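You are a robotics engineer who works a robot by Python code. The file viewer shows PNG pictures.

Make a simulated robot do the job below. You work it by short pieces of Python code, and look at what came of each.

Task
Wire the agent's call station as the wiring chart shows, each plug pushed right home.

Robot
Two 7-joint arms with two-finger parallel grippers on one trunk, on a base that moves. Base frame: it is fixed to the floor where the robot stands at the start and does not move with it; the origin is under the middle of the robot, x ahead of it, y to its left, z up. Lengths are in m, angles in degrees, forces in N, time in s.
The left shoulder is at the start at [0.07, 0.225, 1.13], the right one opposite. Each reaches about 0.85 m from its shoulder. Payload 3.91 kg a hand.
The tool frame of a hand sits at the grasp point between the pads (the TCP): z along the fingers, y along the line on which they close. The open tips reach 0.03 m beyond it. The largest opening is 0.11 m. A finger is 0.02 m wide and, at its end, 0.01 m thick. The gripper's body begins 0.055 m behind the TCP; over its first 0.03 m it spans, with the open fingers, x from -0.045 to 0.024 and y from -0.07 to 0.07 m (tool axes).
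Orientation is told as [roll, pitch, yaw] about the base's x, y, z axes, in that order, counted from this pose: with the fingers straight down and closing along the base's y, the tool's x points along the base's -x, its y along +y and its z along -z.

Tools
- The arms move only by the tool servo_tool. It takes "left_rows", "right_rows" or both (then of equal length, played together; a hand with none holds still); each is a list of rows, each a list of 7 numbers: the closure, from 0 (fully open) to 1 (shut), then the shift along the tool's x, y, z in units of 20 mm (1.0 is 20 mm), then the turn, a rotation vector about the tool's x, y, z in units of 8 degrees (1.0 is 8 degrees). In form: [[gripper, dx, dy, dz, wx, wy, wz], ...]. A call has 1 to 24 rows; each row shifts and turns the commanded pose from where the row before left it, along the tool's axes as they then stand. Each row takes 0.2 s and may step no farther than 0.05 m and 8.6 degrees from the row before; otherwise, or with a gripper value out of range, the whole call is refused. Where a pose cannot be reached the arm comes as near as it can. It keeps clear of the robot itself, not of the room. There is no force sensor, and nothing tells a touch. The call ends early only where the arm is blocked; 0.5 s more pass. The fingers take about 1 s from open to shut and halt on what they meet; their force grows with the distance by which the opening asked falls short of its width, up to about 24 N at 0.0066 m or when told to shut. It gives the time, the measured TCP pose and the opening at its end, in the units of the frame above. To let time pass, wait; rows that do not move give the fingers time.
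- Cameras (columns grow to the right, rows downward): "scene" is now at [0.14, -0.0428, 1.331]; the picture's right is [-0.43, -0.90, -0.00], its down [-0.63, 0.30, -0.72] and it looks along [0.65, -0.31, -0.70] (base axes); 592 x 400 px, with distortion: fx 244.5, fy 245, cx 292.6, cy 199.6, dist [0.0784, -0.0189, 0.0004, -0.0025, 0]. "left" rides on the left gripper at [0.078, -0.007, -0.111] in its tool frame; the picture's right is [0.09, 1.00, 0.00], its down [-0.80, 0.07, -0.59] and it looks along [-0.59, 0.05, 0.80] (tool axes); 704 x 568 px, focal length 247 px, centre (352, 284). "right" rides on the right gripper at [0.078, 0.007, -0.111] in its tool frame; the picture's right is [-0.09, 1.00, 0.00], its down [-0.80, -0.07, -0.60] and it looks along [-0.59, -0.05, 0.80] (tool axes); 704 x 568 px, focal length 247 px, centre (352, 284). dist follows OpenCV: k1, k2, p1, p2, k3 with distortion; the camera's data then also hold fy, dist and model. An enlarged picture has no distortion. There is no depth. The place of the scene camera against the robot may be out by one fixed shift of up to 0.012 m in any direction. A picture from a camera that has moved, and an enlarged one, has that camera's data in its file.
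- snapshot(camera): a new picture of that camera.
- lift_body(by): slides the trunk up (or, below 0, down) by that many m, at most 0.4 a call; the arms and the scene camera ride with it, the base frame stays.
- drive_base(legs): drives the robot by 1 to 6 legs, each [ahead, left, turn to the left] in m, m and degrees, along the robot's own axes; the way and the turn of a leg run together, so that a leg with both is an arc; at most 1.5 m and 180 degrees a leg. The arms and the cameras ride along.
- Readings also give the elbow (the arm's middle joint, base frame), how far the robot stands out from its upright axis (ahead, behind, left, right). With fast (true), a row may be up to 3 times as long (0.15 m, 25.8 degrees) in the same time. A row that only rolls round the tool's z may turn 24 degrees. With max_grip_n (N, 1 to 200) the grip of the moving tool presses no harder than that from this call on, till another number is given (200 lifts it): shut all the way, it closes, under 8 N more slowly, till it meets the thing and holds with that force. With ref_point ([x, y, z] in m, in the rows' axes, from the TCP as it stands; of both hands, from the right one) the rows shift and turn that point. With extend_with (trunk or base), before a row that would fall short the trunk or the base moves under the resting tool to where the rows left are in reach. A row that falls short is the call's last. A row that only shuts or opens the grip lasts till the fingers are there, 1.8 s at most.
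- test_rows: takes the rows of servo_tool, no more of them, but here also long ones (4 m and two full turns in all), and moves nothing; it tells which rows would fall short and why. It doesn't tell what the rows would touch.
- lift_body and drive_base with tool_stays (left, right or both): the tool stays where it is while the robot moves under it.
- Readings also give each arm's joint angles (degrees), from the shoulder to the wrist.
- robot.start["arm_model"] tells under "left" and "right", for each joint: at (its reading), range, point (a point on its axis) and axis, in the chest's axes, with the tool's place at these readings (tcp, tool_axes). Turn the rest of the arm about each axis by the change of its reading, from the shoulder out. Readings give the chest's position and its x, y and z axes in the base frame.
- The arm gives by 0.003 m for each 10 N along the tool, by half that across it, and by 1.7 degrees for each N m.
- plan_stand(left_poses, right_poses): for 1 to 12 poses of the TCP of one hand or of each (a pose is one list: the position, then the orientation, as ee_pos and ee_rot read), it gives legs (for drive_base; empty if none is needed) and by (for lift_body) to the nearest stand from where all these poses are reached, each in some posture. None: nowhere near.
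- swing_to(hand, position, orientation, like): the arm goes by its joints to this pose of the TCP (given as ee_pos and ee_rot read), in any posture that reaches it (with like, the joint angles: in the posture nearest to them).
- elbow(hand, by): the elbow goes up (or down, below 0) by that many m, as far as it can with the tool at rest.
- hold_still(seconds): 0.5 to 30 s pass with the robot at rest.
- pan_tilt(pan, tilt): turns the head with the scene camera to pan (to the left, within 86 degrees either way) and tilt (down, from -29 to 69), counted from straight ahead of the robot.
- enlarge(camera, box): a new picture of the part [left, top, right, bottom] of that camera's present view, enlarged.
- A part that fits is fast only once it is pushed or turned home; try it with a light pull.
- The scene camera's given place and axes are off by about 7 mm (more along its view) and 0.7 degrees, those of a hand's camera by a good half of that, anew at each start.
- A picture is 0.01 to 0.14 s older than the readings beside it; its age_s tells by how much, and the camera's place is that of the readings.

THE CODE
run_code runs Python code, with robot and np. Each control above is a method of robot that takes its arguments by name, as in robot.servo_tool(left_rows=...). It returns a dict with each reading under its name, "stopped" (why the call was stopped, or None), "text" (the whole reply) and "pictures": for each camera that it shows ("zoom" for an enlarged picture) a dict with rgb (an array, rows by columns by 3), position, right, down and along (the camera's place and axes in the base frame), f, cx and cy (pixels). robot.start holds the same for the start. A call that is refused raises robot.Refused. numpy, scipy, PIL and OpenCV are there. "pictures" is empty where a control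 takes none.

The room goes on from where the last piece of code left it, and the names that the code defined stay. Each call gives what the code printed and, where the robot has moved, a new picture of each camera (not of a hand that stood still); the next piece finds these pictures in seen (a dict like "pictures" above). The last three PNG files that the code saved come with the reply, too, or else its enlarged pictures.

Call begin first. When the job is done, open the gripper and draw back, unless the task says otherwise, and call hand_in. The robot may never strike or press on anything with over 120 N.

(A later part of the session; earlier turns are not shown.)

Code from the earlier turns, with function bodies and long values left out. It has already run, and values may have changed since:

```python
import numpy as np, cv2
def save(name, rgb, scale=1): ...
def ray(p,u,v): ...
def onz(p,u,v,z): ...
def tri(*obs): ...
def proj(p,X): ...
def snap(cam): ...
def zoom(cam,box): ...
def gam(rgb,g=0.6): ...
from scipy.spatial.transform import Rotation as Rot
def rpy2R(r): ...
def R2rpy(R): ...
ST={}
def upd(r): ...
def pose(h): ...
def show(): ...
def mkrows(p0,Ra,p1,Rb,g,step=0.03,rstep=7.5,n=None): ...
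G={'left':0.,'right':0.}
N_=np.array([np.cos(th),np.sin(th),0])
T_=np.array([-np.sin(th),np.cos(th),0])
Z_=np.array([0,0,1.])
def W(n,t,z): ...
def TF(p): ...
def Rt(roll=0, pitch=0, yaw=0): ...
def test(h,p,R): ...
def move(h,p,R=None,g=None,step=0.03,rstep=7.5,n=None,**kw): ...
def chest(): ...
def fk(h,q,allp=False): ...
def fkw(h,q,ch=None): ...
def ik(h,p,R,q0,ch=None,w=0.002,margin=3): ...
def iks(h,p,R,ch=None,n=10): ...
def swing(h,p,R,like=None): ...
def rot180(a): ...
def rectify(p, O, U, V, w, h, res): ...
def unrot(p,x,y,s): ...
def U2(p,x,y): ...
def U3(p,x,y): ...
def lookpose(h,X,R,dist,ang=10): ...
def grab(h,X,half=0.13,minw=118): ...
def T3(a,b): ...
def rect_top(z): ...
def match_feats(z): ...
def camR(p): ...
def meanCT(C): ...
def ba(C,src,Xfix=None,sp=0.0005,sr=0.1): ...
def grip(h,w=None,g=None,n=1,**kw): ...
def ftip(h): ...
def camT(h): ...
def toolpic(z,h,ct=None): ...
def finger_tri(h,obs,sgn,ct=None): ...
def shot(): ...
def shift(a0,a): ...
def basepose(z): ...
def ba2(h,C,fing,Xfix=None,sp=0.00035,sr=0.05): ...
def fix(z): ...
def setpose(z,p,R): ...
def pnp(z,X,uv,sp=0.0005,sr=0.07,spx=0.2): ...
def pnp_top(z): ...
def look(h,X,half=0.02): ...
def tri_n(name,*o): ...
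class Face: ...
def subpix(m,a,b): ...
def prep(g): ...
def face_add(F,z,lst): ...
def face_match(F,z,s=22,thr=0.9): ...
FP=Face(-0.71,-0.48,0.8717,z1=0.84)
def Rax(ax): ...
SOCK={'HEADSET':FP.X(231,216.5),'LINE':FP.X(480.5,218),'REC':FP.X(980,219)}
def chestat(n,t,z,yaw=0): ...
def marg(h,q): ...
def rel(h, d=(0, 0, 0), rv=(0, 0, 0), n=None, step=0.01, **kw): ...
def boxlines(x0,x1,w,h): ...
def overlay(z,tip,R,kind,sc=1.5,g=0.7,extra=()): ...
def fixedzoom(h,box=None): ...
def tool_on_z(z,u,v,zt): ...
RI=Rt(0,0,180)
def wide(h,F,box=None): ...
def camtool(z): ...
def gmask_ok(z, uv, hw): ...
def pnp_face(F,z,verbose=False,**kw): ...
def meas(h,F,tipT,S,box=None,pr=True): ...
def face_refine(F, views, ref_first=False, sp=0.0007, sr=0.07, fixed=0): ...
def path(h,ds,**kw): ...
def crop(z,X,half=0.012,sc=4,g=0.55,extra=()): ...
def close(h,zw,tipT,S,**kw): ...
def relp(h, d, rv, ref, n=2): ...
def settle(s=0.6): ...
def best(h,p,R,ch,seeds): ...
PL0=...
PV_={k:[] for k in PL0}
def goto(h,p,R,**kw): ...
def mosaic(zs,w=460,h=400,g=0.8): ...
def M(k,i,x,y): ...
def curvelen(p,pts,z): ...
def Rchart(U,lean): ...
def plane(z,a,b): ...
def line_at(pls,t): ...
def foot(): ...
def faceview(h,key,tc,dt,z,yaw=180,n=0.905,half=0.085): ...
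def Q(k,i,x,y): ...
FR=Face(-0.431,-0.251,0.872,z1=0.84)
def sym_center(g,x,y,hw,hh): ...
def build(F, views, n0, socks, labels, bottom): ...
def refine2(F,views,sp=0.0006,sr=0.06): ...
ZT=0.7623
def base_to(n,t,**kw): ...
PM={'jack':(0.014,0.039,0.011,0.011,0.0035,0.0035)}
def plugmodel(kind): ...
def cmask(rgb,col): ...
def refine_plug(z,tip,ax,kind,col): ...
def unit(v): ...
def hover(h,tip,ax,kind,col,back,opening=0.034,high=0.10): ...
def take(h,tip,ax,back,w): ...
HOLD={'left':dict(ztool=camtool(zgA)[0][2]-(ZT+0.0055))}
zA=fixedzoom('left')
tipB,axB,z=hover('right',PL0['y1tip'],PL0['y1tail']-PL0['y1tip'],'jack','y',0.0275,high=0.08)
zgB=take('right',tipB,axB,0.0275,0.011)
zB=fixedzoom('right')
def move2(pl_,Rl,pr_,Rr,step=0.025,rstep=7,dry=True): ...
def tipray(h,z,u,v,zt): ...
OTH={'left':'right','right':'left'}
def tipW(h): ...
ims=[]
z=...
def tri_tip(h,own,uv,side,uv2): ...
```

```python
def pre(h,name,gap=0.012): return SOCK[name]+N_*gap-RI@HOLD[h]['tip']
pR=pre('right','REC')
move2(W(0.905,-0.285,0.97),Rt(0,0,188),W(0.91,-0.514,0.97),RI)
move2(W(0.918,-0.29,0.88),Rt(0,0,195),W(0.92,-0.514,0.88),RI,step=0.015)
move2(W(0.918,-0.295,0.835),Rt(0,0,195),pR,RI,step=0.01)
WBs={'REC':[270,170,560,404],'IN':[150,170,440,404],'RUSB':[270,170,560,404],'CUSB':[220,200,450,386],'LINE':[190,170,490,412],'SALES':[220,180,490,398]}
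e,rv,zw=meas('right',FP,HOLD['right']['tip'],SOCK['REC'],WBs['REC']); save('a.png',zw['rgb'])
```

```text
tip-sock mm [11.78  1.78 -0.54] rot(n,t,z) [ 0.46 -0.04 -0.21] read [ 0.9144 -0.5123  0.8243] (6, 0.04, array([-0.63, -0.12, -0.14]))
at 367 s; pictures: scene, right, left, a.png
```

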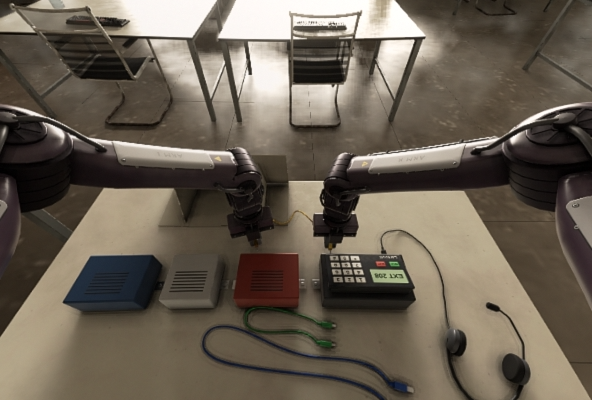

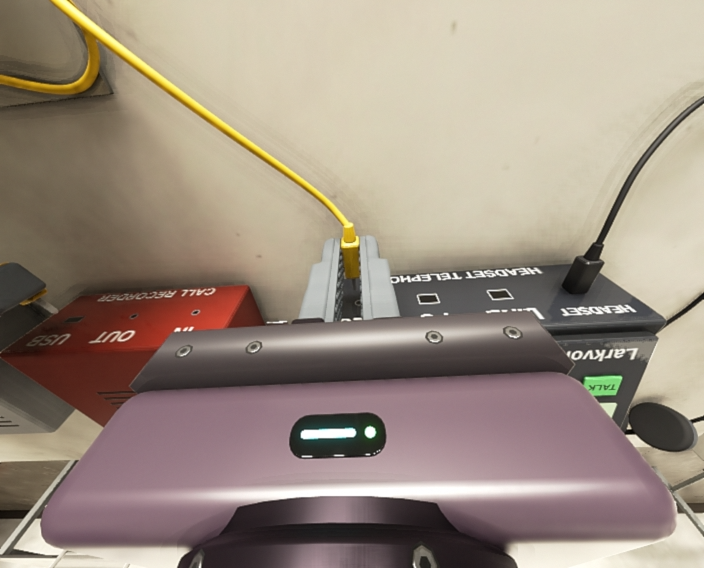

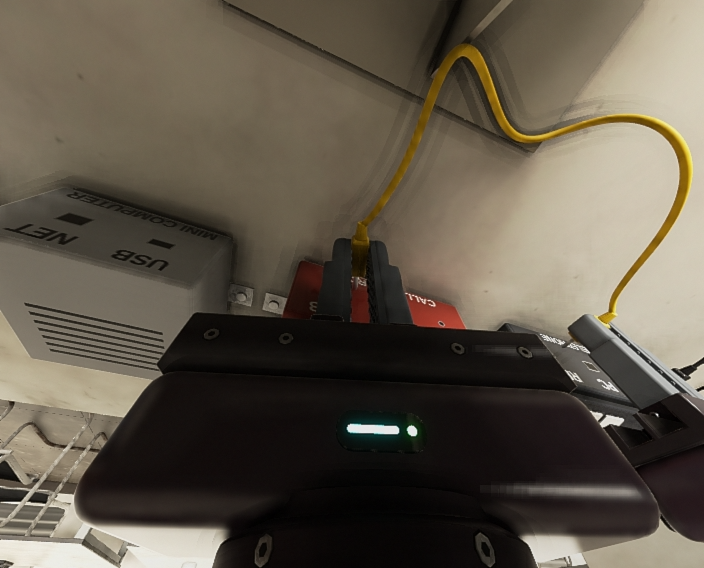

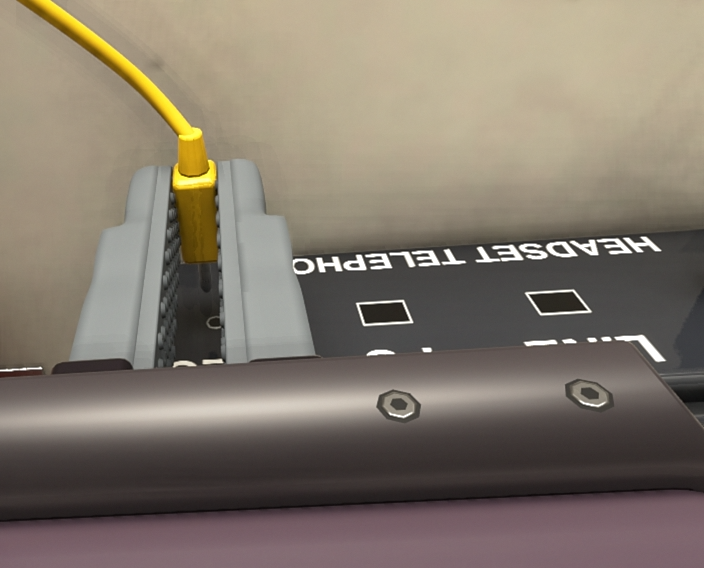

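```python
def align(h,F,name,gap,tol=0.0003,it=6,rot=True):
    S=SOCK[name]; tipT=HOLD[h]['tip']; Rpl=HOLD[h].get('R',np.eye(3))
    for i in range(it):
        e,rv,zw=meas(h,F,tipT,S,WBs[name])
        rv=np.degrees(Rot.from_matrix(camtool(zw)[1]@Rpl@Rax(F.N).T).as_rotvec())
        if abs(e[1])<tol and abs(e[2])<tol and abs(e[0]-gap)<0.0008 and (np.linalg.norm(rv)<0.5 or not rot): break
        if i==it-1: break
        k=0.85 if i<2 else 0.6
        relp(h,-(F.N*(e[0]-gap)+F.U*e[1]+Z_*e[2])*k,-rv if (rot and np.linalg.norm(rv)>0.3) else np.zeros(3),tipT,n=3); settle()
    return e,zw
def sideview(h,zw,name,half=0.014,g=0.55):
    S=SOCK[name]; tp,R=camtool(zw); z=look(OTH[h],S+N_*0.005)
    return z,crop(z,S,half=half,g=g,extra=[(S,(255,0,0)),(tp+R@HOLD[h]['tip'],(0,255,0))])
move('left',W(0.915,-0.30,0.86),Rt(0,0,188)); settle()
e,zw=align('right',FP,'REC',0.003)
zs,im=sideview('right',zw,'REC')
save('a.png',np.hstack([close('right',zw,HOLD['right']['tip'],SOCK['REC']),im]),1.5)
```

```text
tip-sock mm [11.63  1.87 -0.5 ] rot(n,t,z) [ 0.43 -0.03 -0.2 ] read [ 0.9144 -0.5123  0.8244] (7, 0.05, array([-0.66,  0.1 , -0.16]))
tip-sock mm [3.9  0.8  0.02] rot(n,t,z) [-0.08  0.06 -0.21] read [ 0.9061 -0.5144  0.8246] (8, 0.05, array([-0.11,  0.51,  0.24]))
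tip-sock mm [ 3.18 -0.1   0.36] rot(n,t,z) [-0.08  0.07 -0.2 ] read [ 0.905  -0.5142  0.8246] (8, 0.05, array([-0.26,  0.24, -0.14]))
tip-sock mm [ 3.17 -0.06  0.35] rot(n,t,z) [-0.08  0.1  -0.2 ] read [ 0.905  -0.5141  0.8246] (8, 0.05, array([-0.27,  0.23, -0.14]))
tip-sock mm [ 3.16 -0.07  0.34] rot(n,t,z) [-0.08  0.1  -0.2 ] read [ 0.905  -0.5141  0.8246] (8, 0.05, array([-0.28,  0.23, -0.15]))
tip-sock mm [ 3.18  0.02 -0.62] rot(n,t,z) [-0.1   0.07 -0.18] read [ 0.9049 -0.5141  0.8222] (8, 0.04, array([0.04, 1.06, 0.84]))
at 375 s; pictures: scene, right, left, a.png
```

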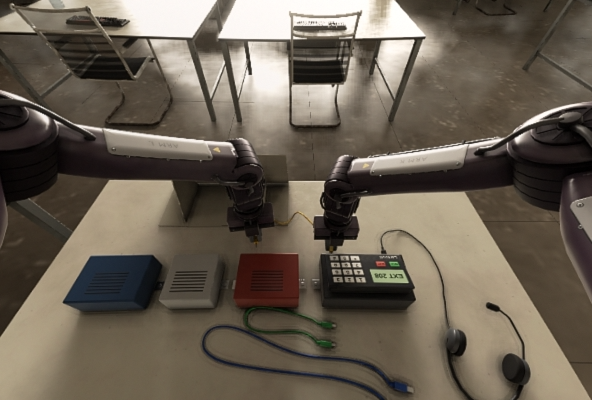

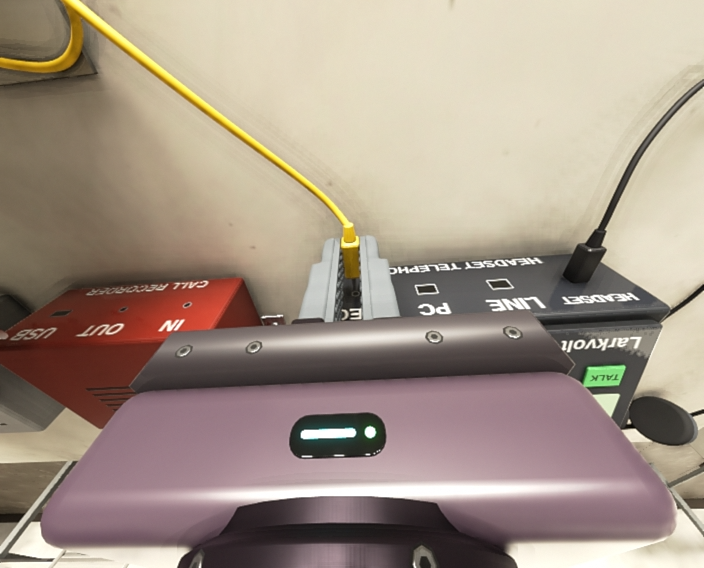

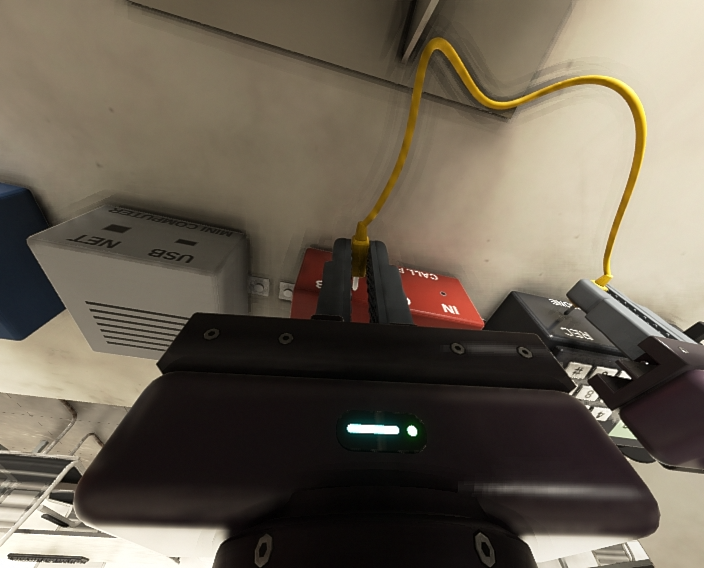

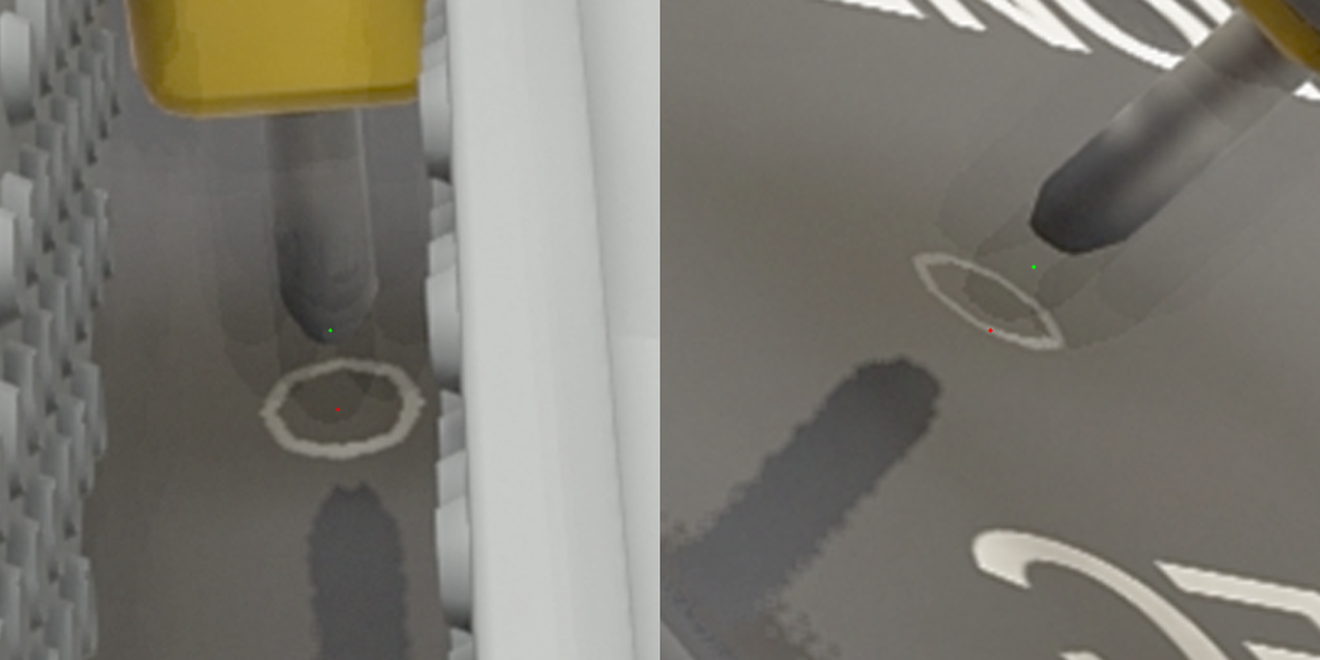

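```python
def slide_tip(h,d):
    c=camT(h)[0]; HOLD[h]['tip']=HOLD[h]['tip']+unit(c-HOLD[h]['tip'])*d; print(HOLD[h]['tip'])
slide_tip('right',0.00085)
def push(h,F,name,steps,maxlag=0.009,level=True):
    S=SOCK[name]; tipT=HOLD[h]['tip']; st=HOLD[h]
    e,rv,zw=meas(h,F,tipT,S,WBs[name],pr=False)
    if 'cmd' not in st: st['cmd']=e[0]; st['rv0']=rv.copy(); st['rvc']=np.zeros(3)
    for d in steps:
        dr=np.zeros(3)
        if level:
            x=(st['rv0']-rv)@F.U
            if abs(x)>0.4 and abs(st['rvc']@F.U+x)<1.6: dr=F.U*x; st['rvc']+=dr
        relp(h,-F.N*d,dr,tipT,n=max(2,int(abs(d)/0.001))); settle(); st['cmd']-=d
        e,rv,zw=meas(h,F,tipT,S,WBs[name],pr=False)
        print('cmd %.1f'%(st['cmd']*1e3),'tip',(e*1e3).round(2),'lag %.1f'%((e[0]-st['cmd'])*1e3),'rot',TF(rv).round(2),'w',ST[h+'_gripper_width'],zw.get('fit',[0,0])[:2])
        if e[0]-st['cmd']>maxlag: break
    return e,zw
e,zw=push('right',FP,'REC',[0.002,0.002,0.002,0.002],maxlag=0.002)
zs,im=sideview('right',zw,'REC')
save('a.png',np.hstack([close('right',zw,HOLD['right']['tip'],SOCK['REC']),im]),1.2)
```

```text
[-0.0296  0.0002  0.0268]
cmd 1.7 tip [2.17 0.09 0.29] lag 0.5 rot [-0.08  0.09 -0.21] w 0.0102 (8, 0.06)
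cmd -0.3 tip [-0.22  0.25  0.5 ] lag 0.1 rot [-0.09  0.08 -0.19] w 0.0102 (9, 0.05)
cmd -2.3 tip [-1.65  0.31  0.52] lag 0.6 rot [-0.09  0.04 -0.18] w 0.0102 (9, 0.05)
cmd -4.3 tip [-3.47 -0.04  0.03] lag 0.8 rot [-0.1  -0.03 -0.16] w 0.0102 (9, 0.05)
at 380 s; pictures: scene, right, a.png
```

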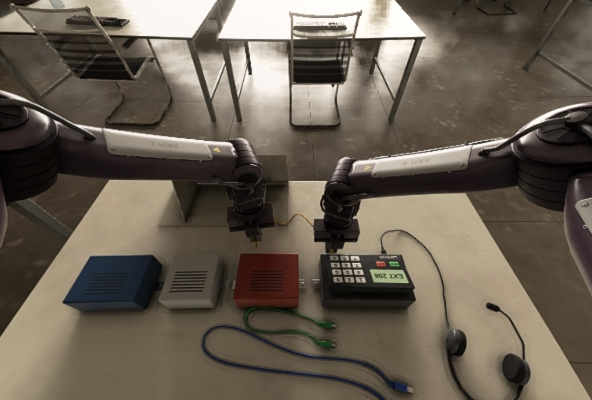

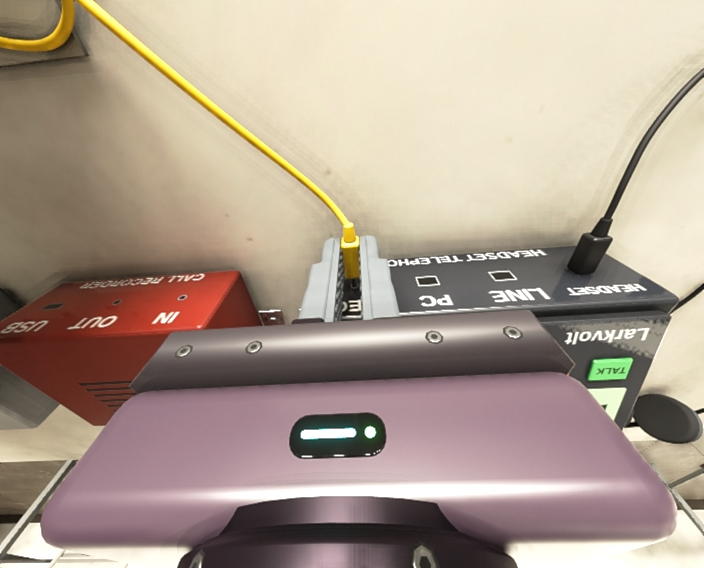

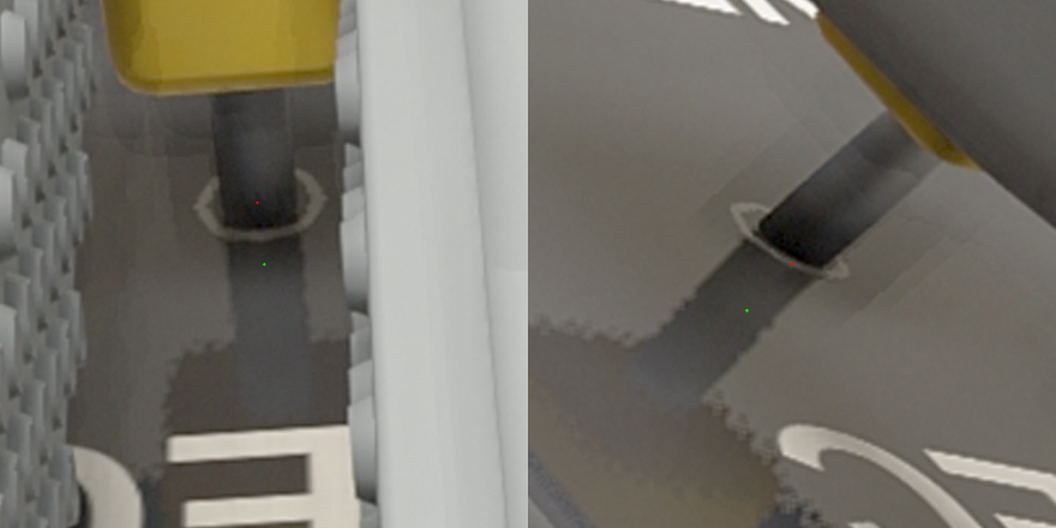

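```python
e,zw=push('right',FP,'REC',[0.003,0.003,0.003,0.002,0.002,0.002,0.0015],maxlag=0.0075)
zs,im=sideview('right',zw,'REC',half=0.02)
save('a.png',np.hstack([close('right',zw,HOLD['right']['tip']+[0.015,0,0],SOCK['REC'],half=0.02),im]),1.2)
```

```text
cmd -7.3 tip [-5.04 -0.04  0.02] lag 2.3 rot [-0.1  -0.37 -0.21] w 0.0102 (13, 0.06)
cmd -10.3 tip [-7.74 -0.06 -0.03] lag 2.6 rot [-0.02  0.21  0.02] w 0.0102 (13, 0.06)
cmd -13.3 tip [-8.56 -0.04 -0.04] lag 4.7 rot [-0.01 -0.09 -0.04] w 0.0102 (13, 0.06)
cmd -15.3 tip [-9.14 -0.06 -0.1 ] lag 6.2 rot [ 0.   -0.39 -0.1 ] w 0.0102 (13, 0.04)
cmd -17.3 tip [-9.67 -0.04 -0.05] lag 7.6 rot [ 0.1  -0.24 -0.32] w 0.0102 (13, 0.06)
at 388 s; pictures: scene, right, a.png
```

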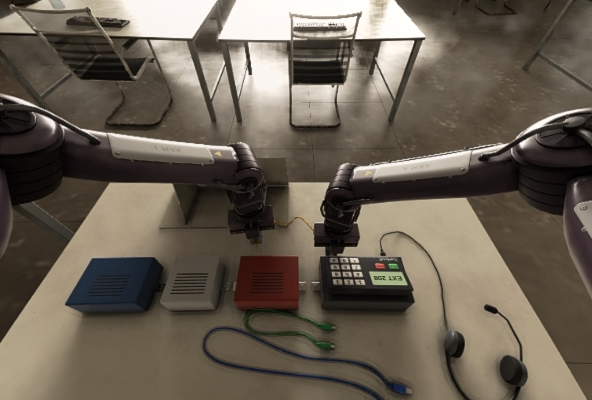

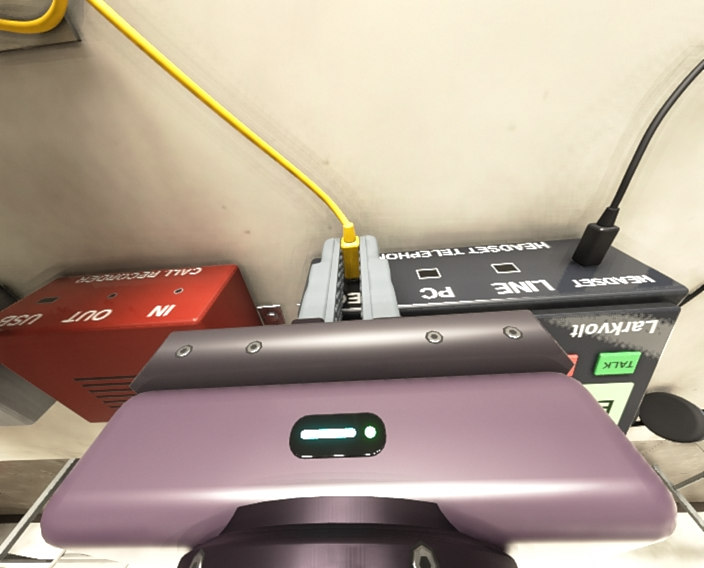

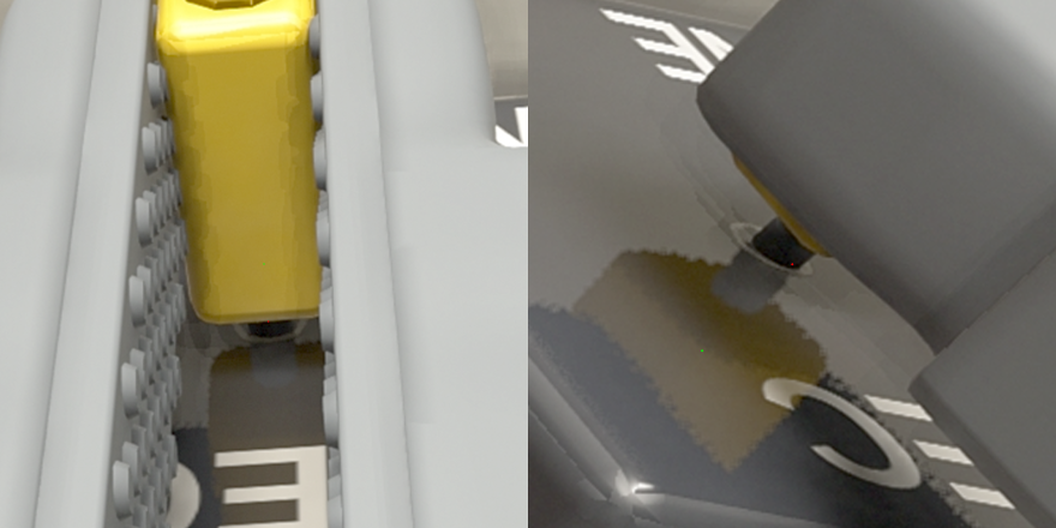

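```python
e,zw=push('right',FP,'REC',[0.0015,0.0015,0.0015],maxlag=0.0095)
zs,im=sideview('right',zw,'REC',half=0.02)
save('a.png',np.hstack([close('right',zw,HOLD['right']['tip']+[0.015,0,0],SOCK['REC'],half=0.02),im]),1.2); show()
```

```text
cmd -18.8 tip [-10.03  -0.05  -0.08] lag 8.8 rot [ 0.1  -0.39 -0.33] w 0.0102 (13, 0.05)
cmd -20.3 tip [-13.93  -0.07  -0.18] lag 6.4 rot [-0.33  0.64 -0.08] w 0.0102 (13, 0.06)
cmd -21.8 tip [-13.96  -0.05  -0.25] lag 7.8 rot [-0.28  0.09 -0.23] w 0.0102 (13, 0.07)
time_s 391.1
left_ee_pos [0.8449, -0.4623, 0.859]
left_ee_rot [-0.3, 0.0, 177.5]
left_gripper_width 0.0097
left_joint angles [94.9, 17.7, -124.9, 82.5, -57.5, 8.2, -15.7]
left_elbow [0.7274, -0.2412, 1.2765]
right_ee_pos [0.7785, -0.6695, 0.8237]
right_ee_rot [0.3, 0.0, 169.1]
right_gripper_width 0.0102
right_joint angles [91.6, 18.8, -127.0, 85.5, -53.8, 3.7, -22.5]
right_elbow [0.613, -0.8372, 1.2574]
robot x, y, heading [0.3159, -0.4673, -11.1]
stands out [0.618, 0.265, 0.379, 0.386]
chest position [0.3282, -0.4711, 1.263]
trunk travel left (down, up) [-0.758, 0.182]
at 391 s; pictures: scene, right, a.png
```

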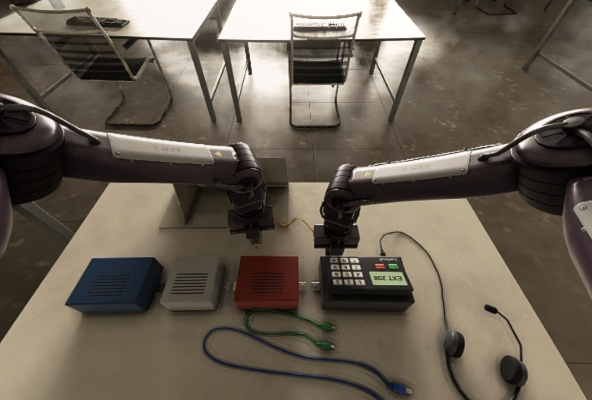

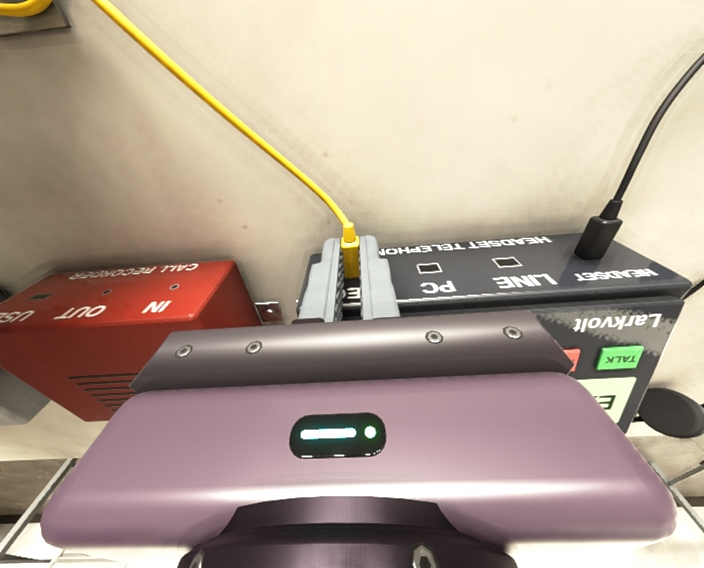

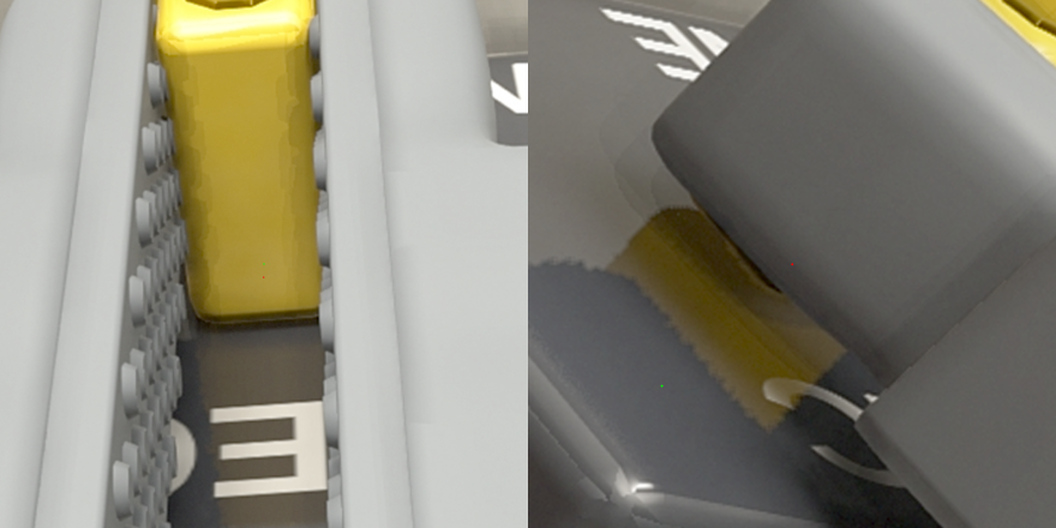

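```python
def finish(h,F,name,w,pull=0.001):
    st=HOLD[h]; S=SOCK[name]; e,rv,zw=meas(h,F,st['tip'],S,WBs[name],pr=False); lag=e[0]-st['cmd']
    relp(h,F.N*lag,-st['rvc'],st['tip'],n=6); settle(); e1,rv,zw=meas(h,F,st['tip'],S,WBs[name])
    rel(h,F.N*pull,n=2); settle(); e2,rv,zw=meas(h,F,st['tip'],S,WBs[name])
    if e2[0]-e[0]>0.0004: print('came out a little'); return False
    rel(h,-F.N*(pull+0.001),n=2); settle(); e2,rv,zw=meas(h,F,st['tip'],S,WBs[name])
    grip(h,w+0.008); grip(h,w+0.02); rel(h,Z_*0.055+N_*0.004); return True
if finish('right',FP,'REC',0.011):
    goto('right',W(0.915,-0.61,0.89),Rt(0,0,172))
    pL=pre('left','IN')
    goto('left',pL+N_*0.006+Z_*0.03,RI,step=0.02); goto('left',pL,RI,step=0.01)
    goto('right',W(0.915,-0.605,0.868),Rt(0,0,172)); grip('right',0.016)
    e,zw=align('left',FR,'IN',0.003)
    zs,im=sideview('left',zw,'IN')
    save('a.png',np.hstack([close('left',zw,HOLD['left']['tip'],SOCK['IN']),im]),1.5)
```

```text
tip-sock mm [-13.91  -0.06  -0.21] rot(n,t,z) [-0.17  0.25 -0.08] read [ 0.8885 -0.5149  0.8237] (13, 0.07, array([-1.35,  0.01, -0.08]))
tip-sock mm [-13.91  -0.07  -0.2 ] rot(n,t,z) [-0.16  0.39 -0.06] read [ 0.8886 -0.5148  0.8236] (13, 0.07, array([-0.73,  0.39,  0.04]))
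tip-sock mm [-13.92  -0.07  -0.23] rot(n,t,z) [-0.17  0.19 -0.08] read [ 0.8885 -0.5149  0.8237] (13, 0.05, array([-0.5,  0.5, -0. ]))
move err left [ 0.0024 -0.0007  0.0008] 0.28
tip-sock mm [10.2   0.74  0.91] rot(n,t,z) [-0.05  0.23  0.24] read [ 0.9112 -0.3886  0.8235] (7, 0.09, array([-0.37, -0.27,  0.58]))
tip-sock mm [ 4.42 -0.21  0.49] rot(n,t,z) [-0.06  0.23  0.27] read [ 0.9048 -0.3892  0.8229] (8, 0.09, array([ 0.1 , -0.39,  1.06]))
tip-sock mm [ 3.54  0.11 -0.53] rot(n,t,z) [-0.02 -0.25 -0.23] read [ 0.9051 -0.39    0.8227] (8, 0.08, array([-0.38, -0.38,  0.83]))
tip-sock mm [ 2.8   0.2  -0.17] rot(n,t,z) [-0.02 -0.22 -0.21] read [ 0.9042 -0.3888  0.8233] (8, 0.08, array([-0.25, -0.26,  0.45]))
at 412 s; pictures: scene, right, left, a.png
```

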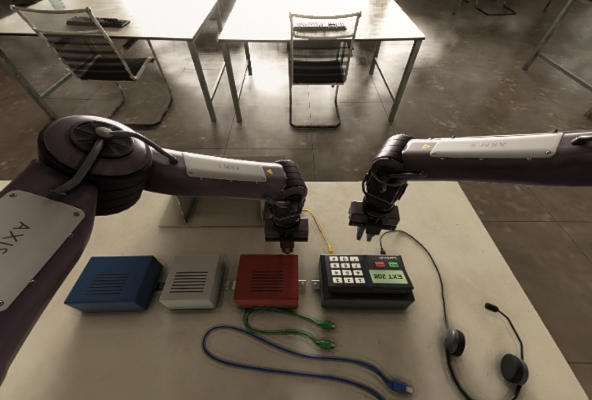

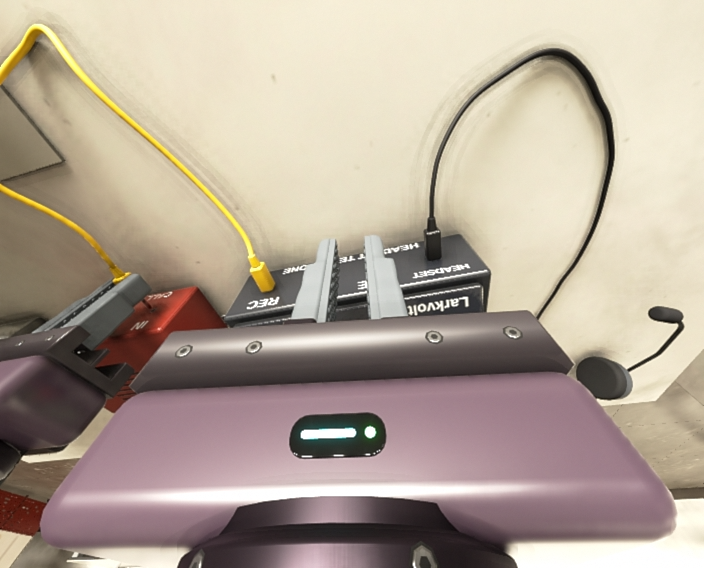

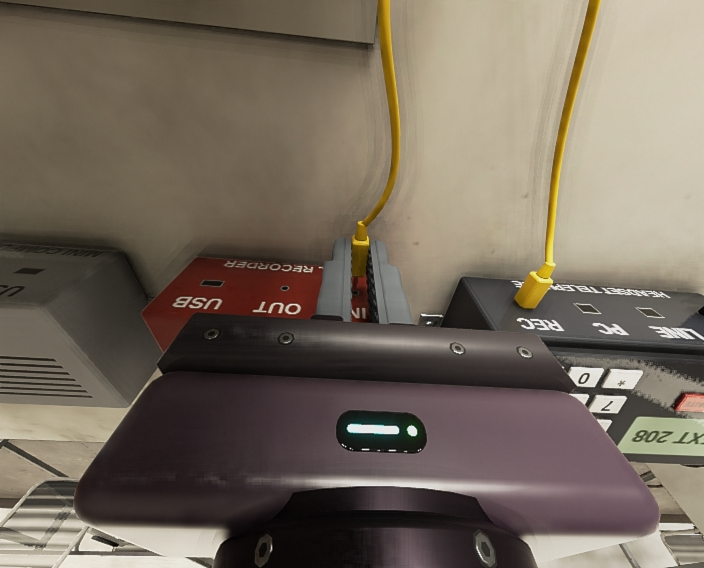

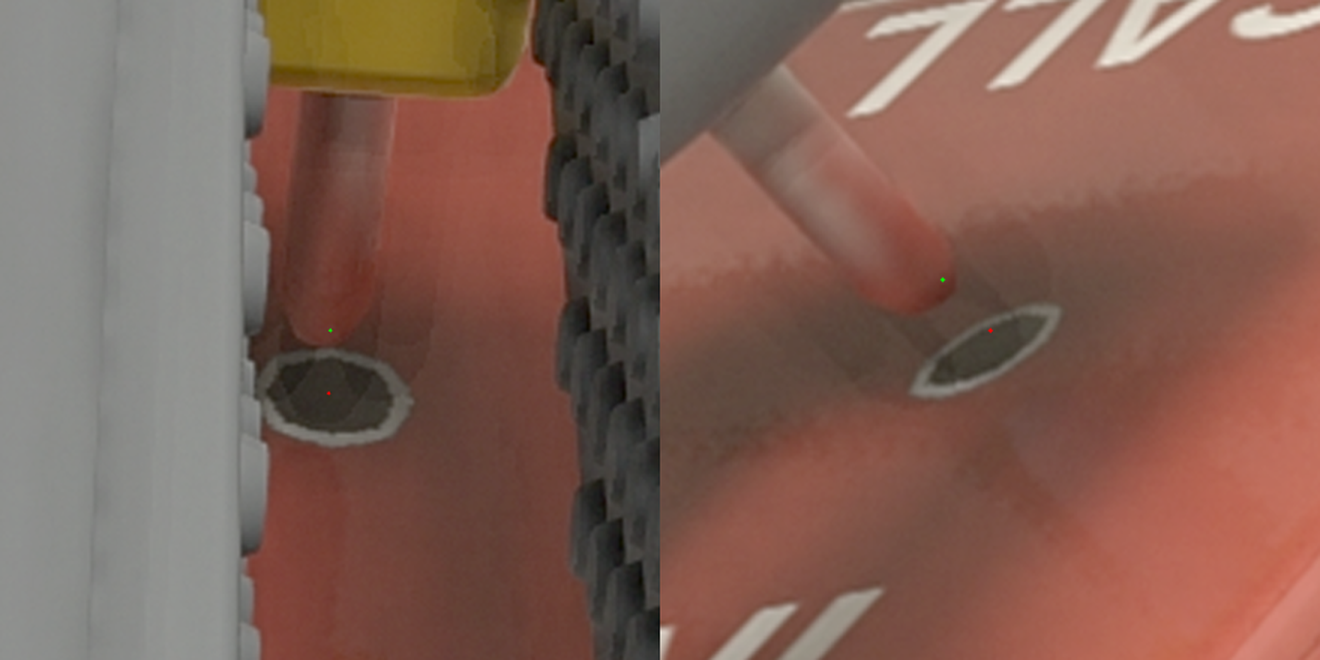

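```python
rel('left',-T_*0.0004,n=2); settle()
e,zw=push('left',FR,'IN',[0.002,0.002,0.002,0.002],maxlag=0.002)
zs,im=sideview('left',zw,'IN')
save('a.png',np.hstack([close('left',zw,HOLD['left']['tip'],SOCK['IN']),im]),1.2)
```

```text
cmd 0.8 tip [ 1.01  0.41 -0.02] lag 0.2 rot [-0.   -0.22 -0.21] w 0.0097 (8, 0.08)
cmd -1.2 tip [-1.22 -0.18  0.35] lag -0.1 rot [-0.06 -0.21 -0.18] w 0.0097 (11, 0.07)
cmd -3.2 tip [-2.26 -0.46  0.42] lag 0.9 rot [-0.08  0.18 -0.1 ] w 0.0097 (14, 0.07)
cmd -5.2 tip [-3.37 -0.46  0.36] lag 1.8 rot [-0.03 -0.44 -0.06] w 0.0097 (14, 0.08)
at 418 s; pictures: scene, left, a.png
```

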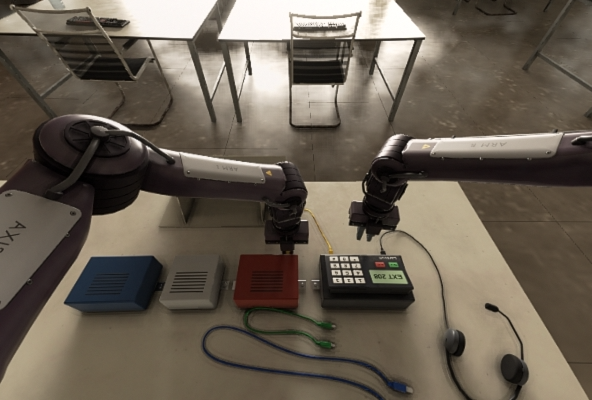

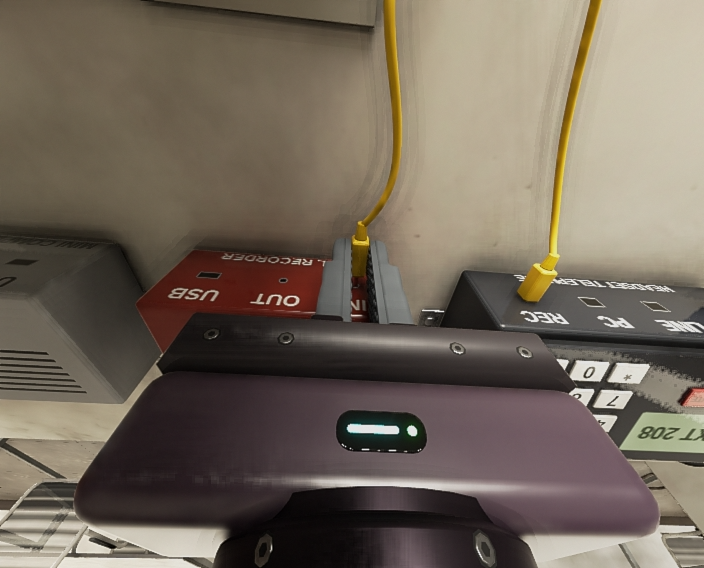

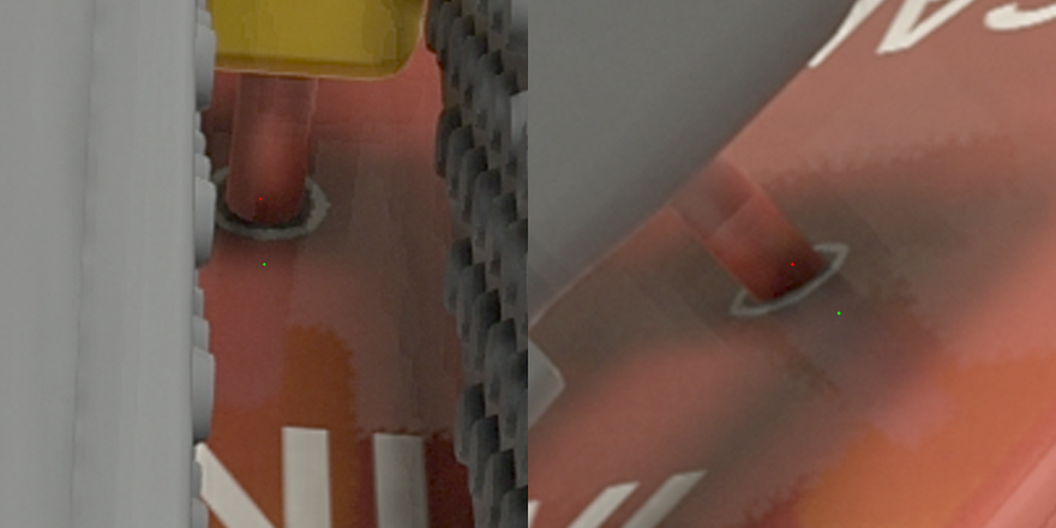

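```python
rel('left',-T_*0.0003+Z_*0.0003,n=2)
def push_home(h,F,name,depth,maxlag=0.0115):
    e,zw=push(h,F,name,[0.003,0.003],maxlag=maxlag); last=e[0]
    for i in range(12):
        e,zw=push(h,F,name,[0.0018],maxlag=maxlag); lag=e[0]-HOLD[h]['cmd']
        if e[0]<-(depth-0.001) and last-e[0]<0.0002 and lag>0.005: break
        if lag>maxlag: print('lag limit'); break
        last=e[0]
    return e,zw
e,zw=push_home('left',FR,'IN',0.0138)
zs,im=sideview('left',zw,'IN',half=0.02)
save('a.png',np.hstack([close('left',zw,HOLD['left']['tip']+[0.015,0,0],SOCK['IN'],half=0.02),im]),1.2)
```

```text
cmd -8.2 tip [-6.82 -0.46  0.41] lag 1.3 rot [-0.05 -0.46 -0.1 ] w 0.0097 (14, 0.08)
cmd -11.2 tip [-7.92 -0.46  0.4 ] lag 3.2 rot [-0.04 -0.73 -0.07] w 0.0097 (14, 0.08)
cmd -13.0 tip [-8.54 -0.46  0.41] lag 4.4 rot [-0.04 -0.45  0.03] w 0.0097 (14, 0.09)
cmd -14.8 tip [-9.33 -0.46  0.43] lag 5.4 rot [-0.06 -0.72  0.13] w 0.0097 (14, 0.08)
cmd -16.6 tip [-9.84 -0.46  0.42] lag 6.7 rot [-0.08 -0.2   0.32] w 0.0097 (14, 0.09)
cmd -18.4 tip [-13.71  -0.47   0.5 ] lag 4.6 rot [-0.08  0.06  0.27] w 0.0097 (14, 0.07)
cmd -20.2 tip [-13.76  -0.48   0.48] lag 6.4 rot [-0.08 -0.2   0.31] w 0.0097 (14, 0.09)
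at 428 s; pictures: scene, left, a.png
```

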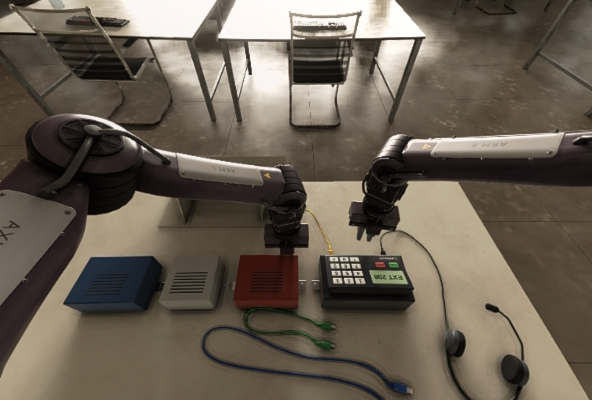

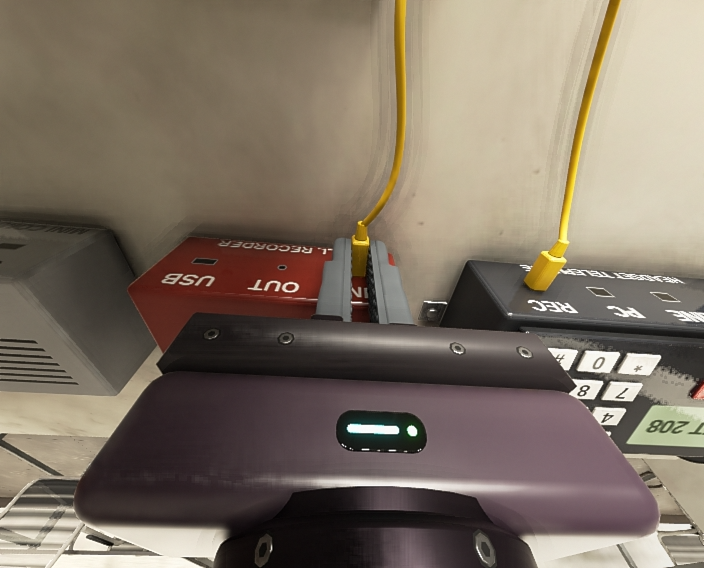

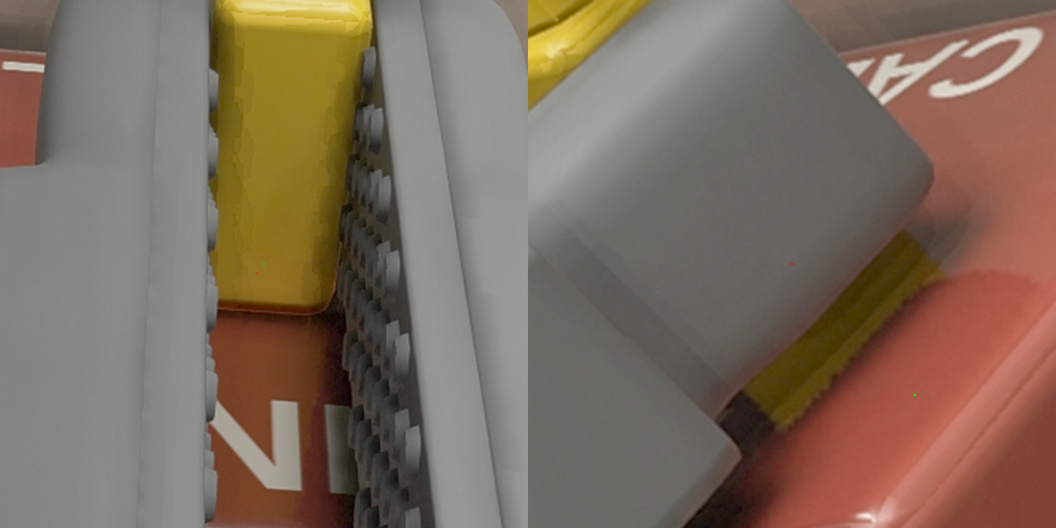

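```python
if finish('left',FR,'IN',0.011):
    goto('left',W(0.87,-0.33,0.95),RI)
    z=look('left',W(0.89,-0.45,0.797),0.09); save('a.png',gam(z['rgb'],0.7))
    move2(W(0.82,-0.25,0.99),RI,W(0.82,-0.60,0.99),RI)
    base_to(0.25,-0.42)
```

```text
tip-sock mm [-13.76  -0.47   0.49] rot(n,t,z) [0.   0.02 0.19] read [ 0.8873 -0.389   0.8231] (14, 0.08, array([ 0.38, -0.34,  0.88]))
tip-sock mm [-13.74  -0.47   0.53] rot(n,t,z) [0.07 0.31 0.11] read [ 0.8874 -0.3891  0.823 ] (14, 0.08, array([ 0.38, -0.25,  1.45]))
tip-sock mm [-13.74  -0.48   0.48] rot(n,t,z) [ 0.04 -0.11  0.25] read [ 0.8872 -0.389   0.8232] (14, 0.08, array([ 0.4 , -0.77,  1.04]))
base [ 0.2532 -0.4223] -10.8
at 443 s; pictures: scene, right, left, a.png
```

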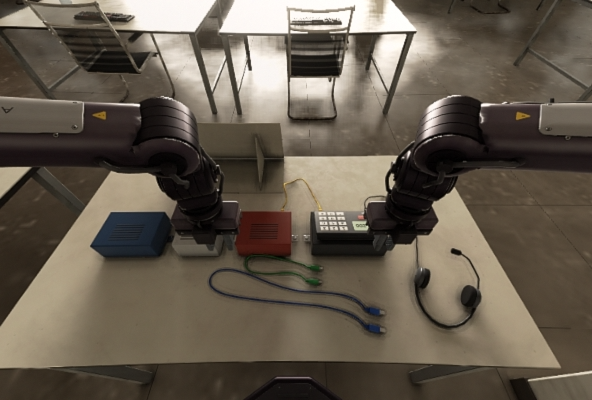

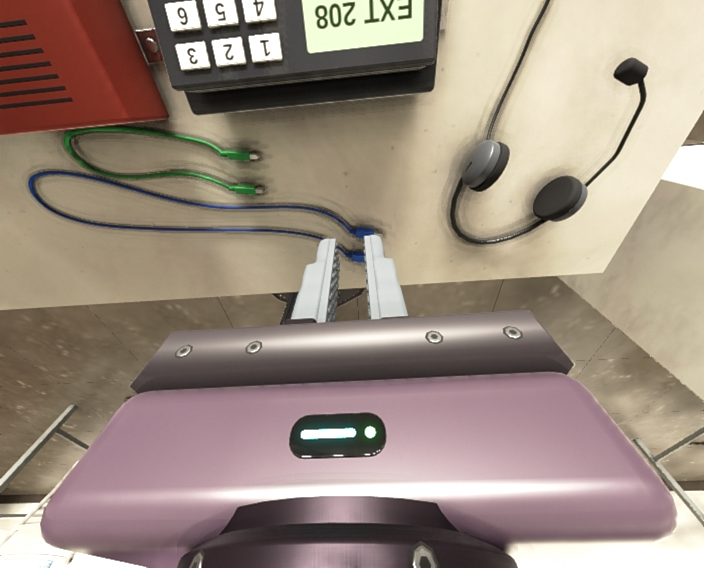

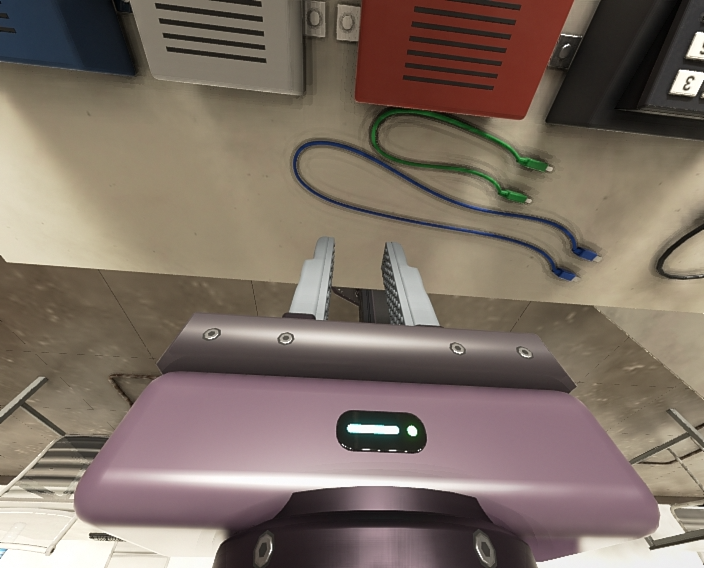

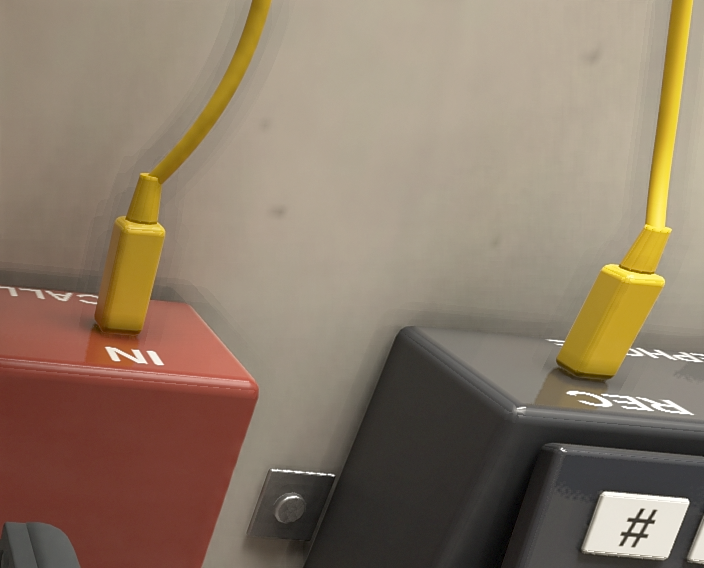

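```python
base_to(0.16,-0.52)
PM['rj_e']=(0.0145,0.0395,0.012,0.016,0.008,0.0117); PM['rj']=(0.0145,0.0395,0.016,0.012,0.0117,0.008)
goto('left',W(0.60,-0.30,0.95),RI)
tip=PL0['b2tip'].copy(); tip[2]=ZT+0.008
tipB2,axB2,z=hover('right',tip,PL0['b2tail']-PL0['b2tip'],'rj_e','b',0.028,opening=0.03)
zl=look('left',tipB2+axB2*0.025)
save('a.png',np.hstack([overlay(z,tipB2,Rax(axB2),'rj_e',sc=1),overlay(zl,tipB2,Rax(axB2),'rj_e',sc=1)]))
save('b.png',np.hstack([overlay(v,tipB2,Rax(axB2),'rj_e',sc=1)[100:470,120:590] for v in PV_['b2']]))
```

```text
base [ 0.1591 -0.5206] -10.7
refine: along 1.1 lat 0.1 yaw -0.1 width 11.5
at 455 s; pictures: scene, right, left, a.png, b.png
```

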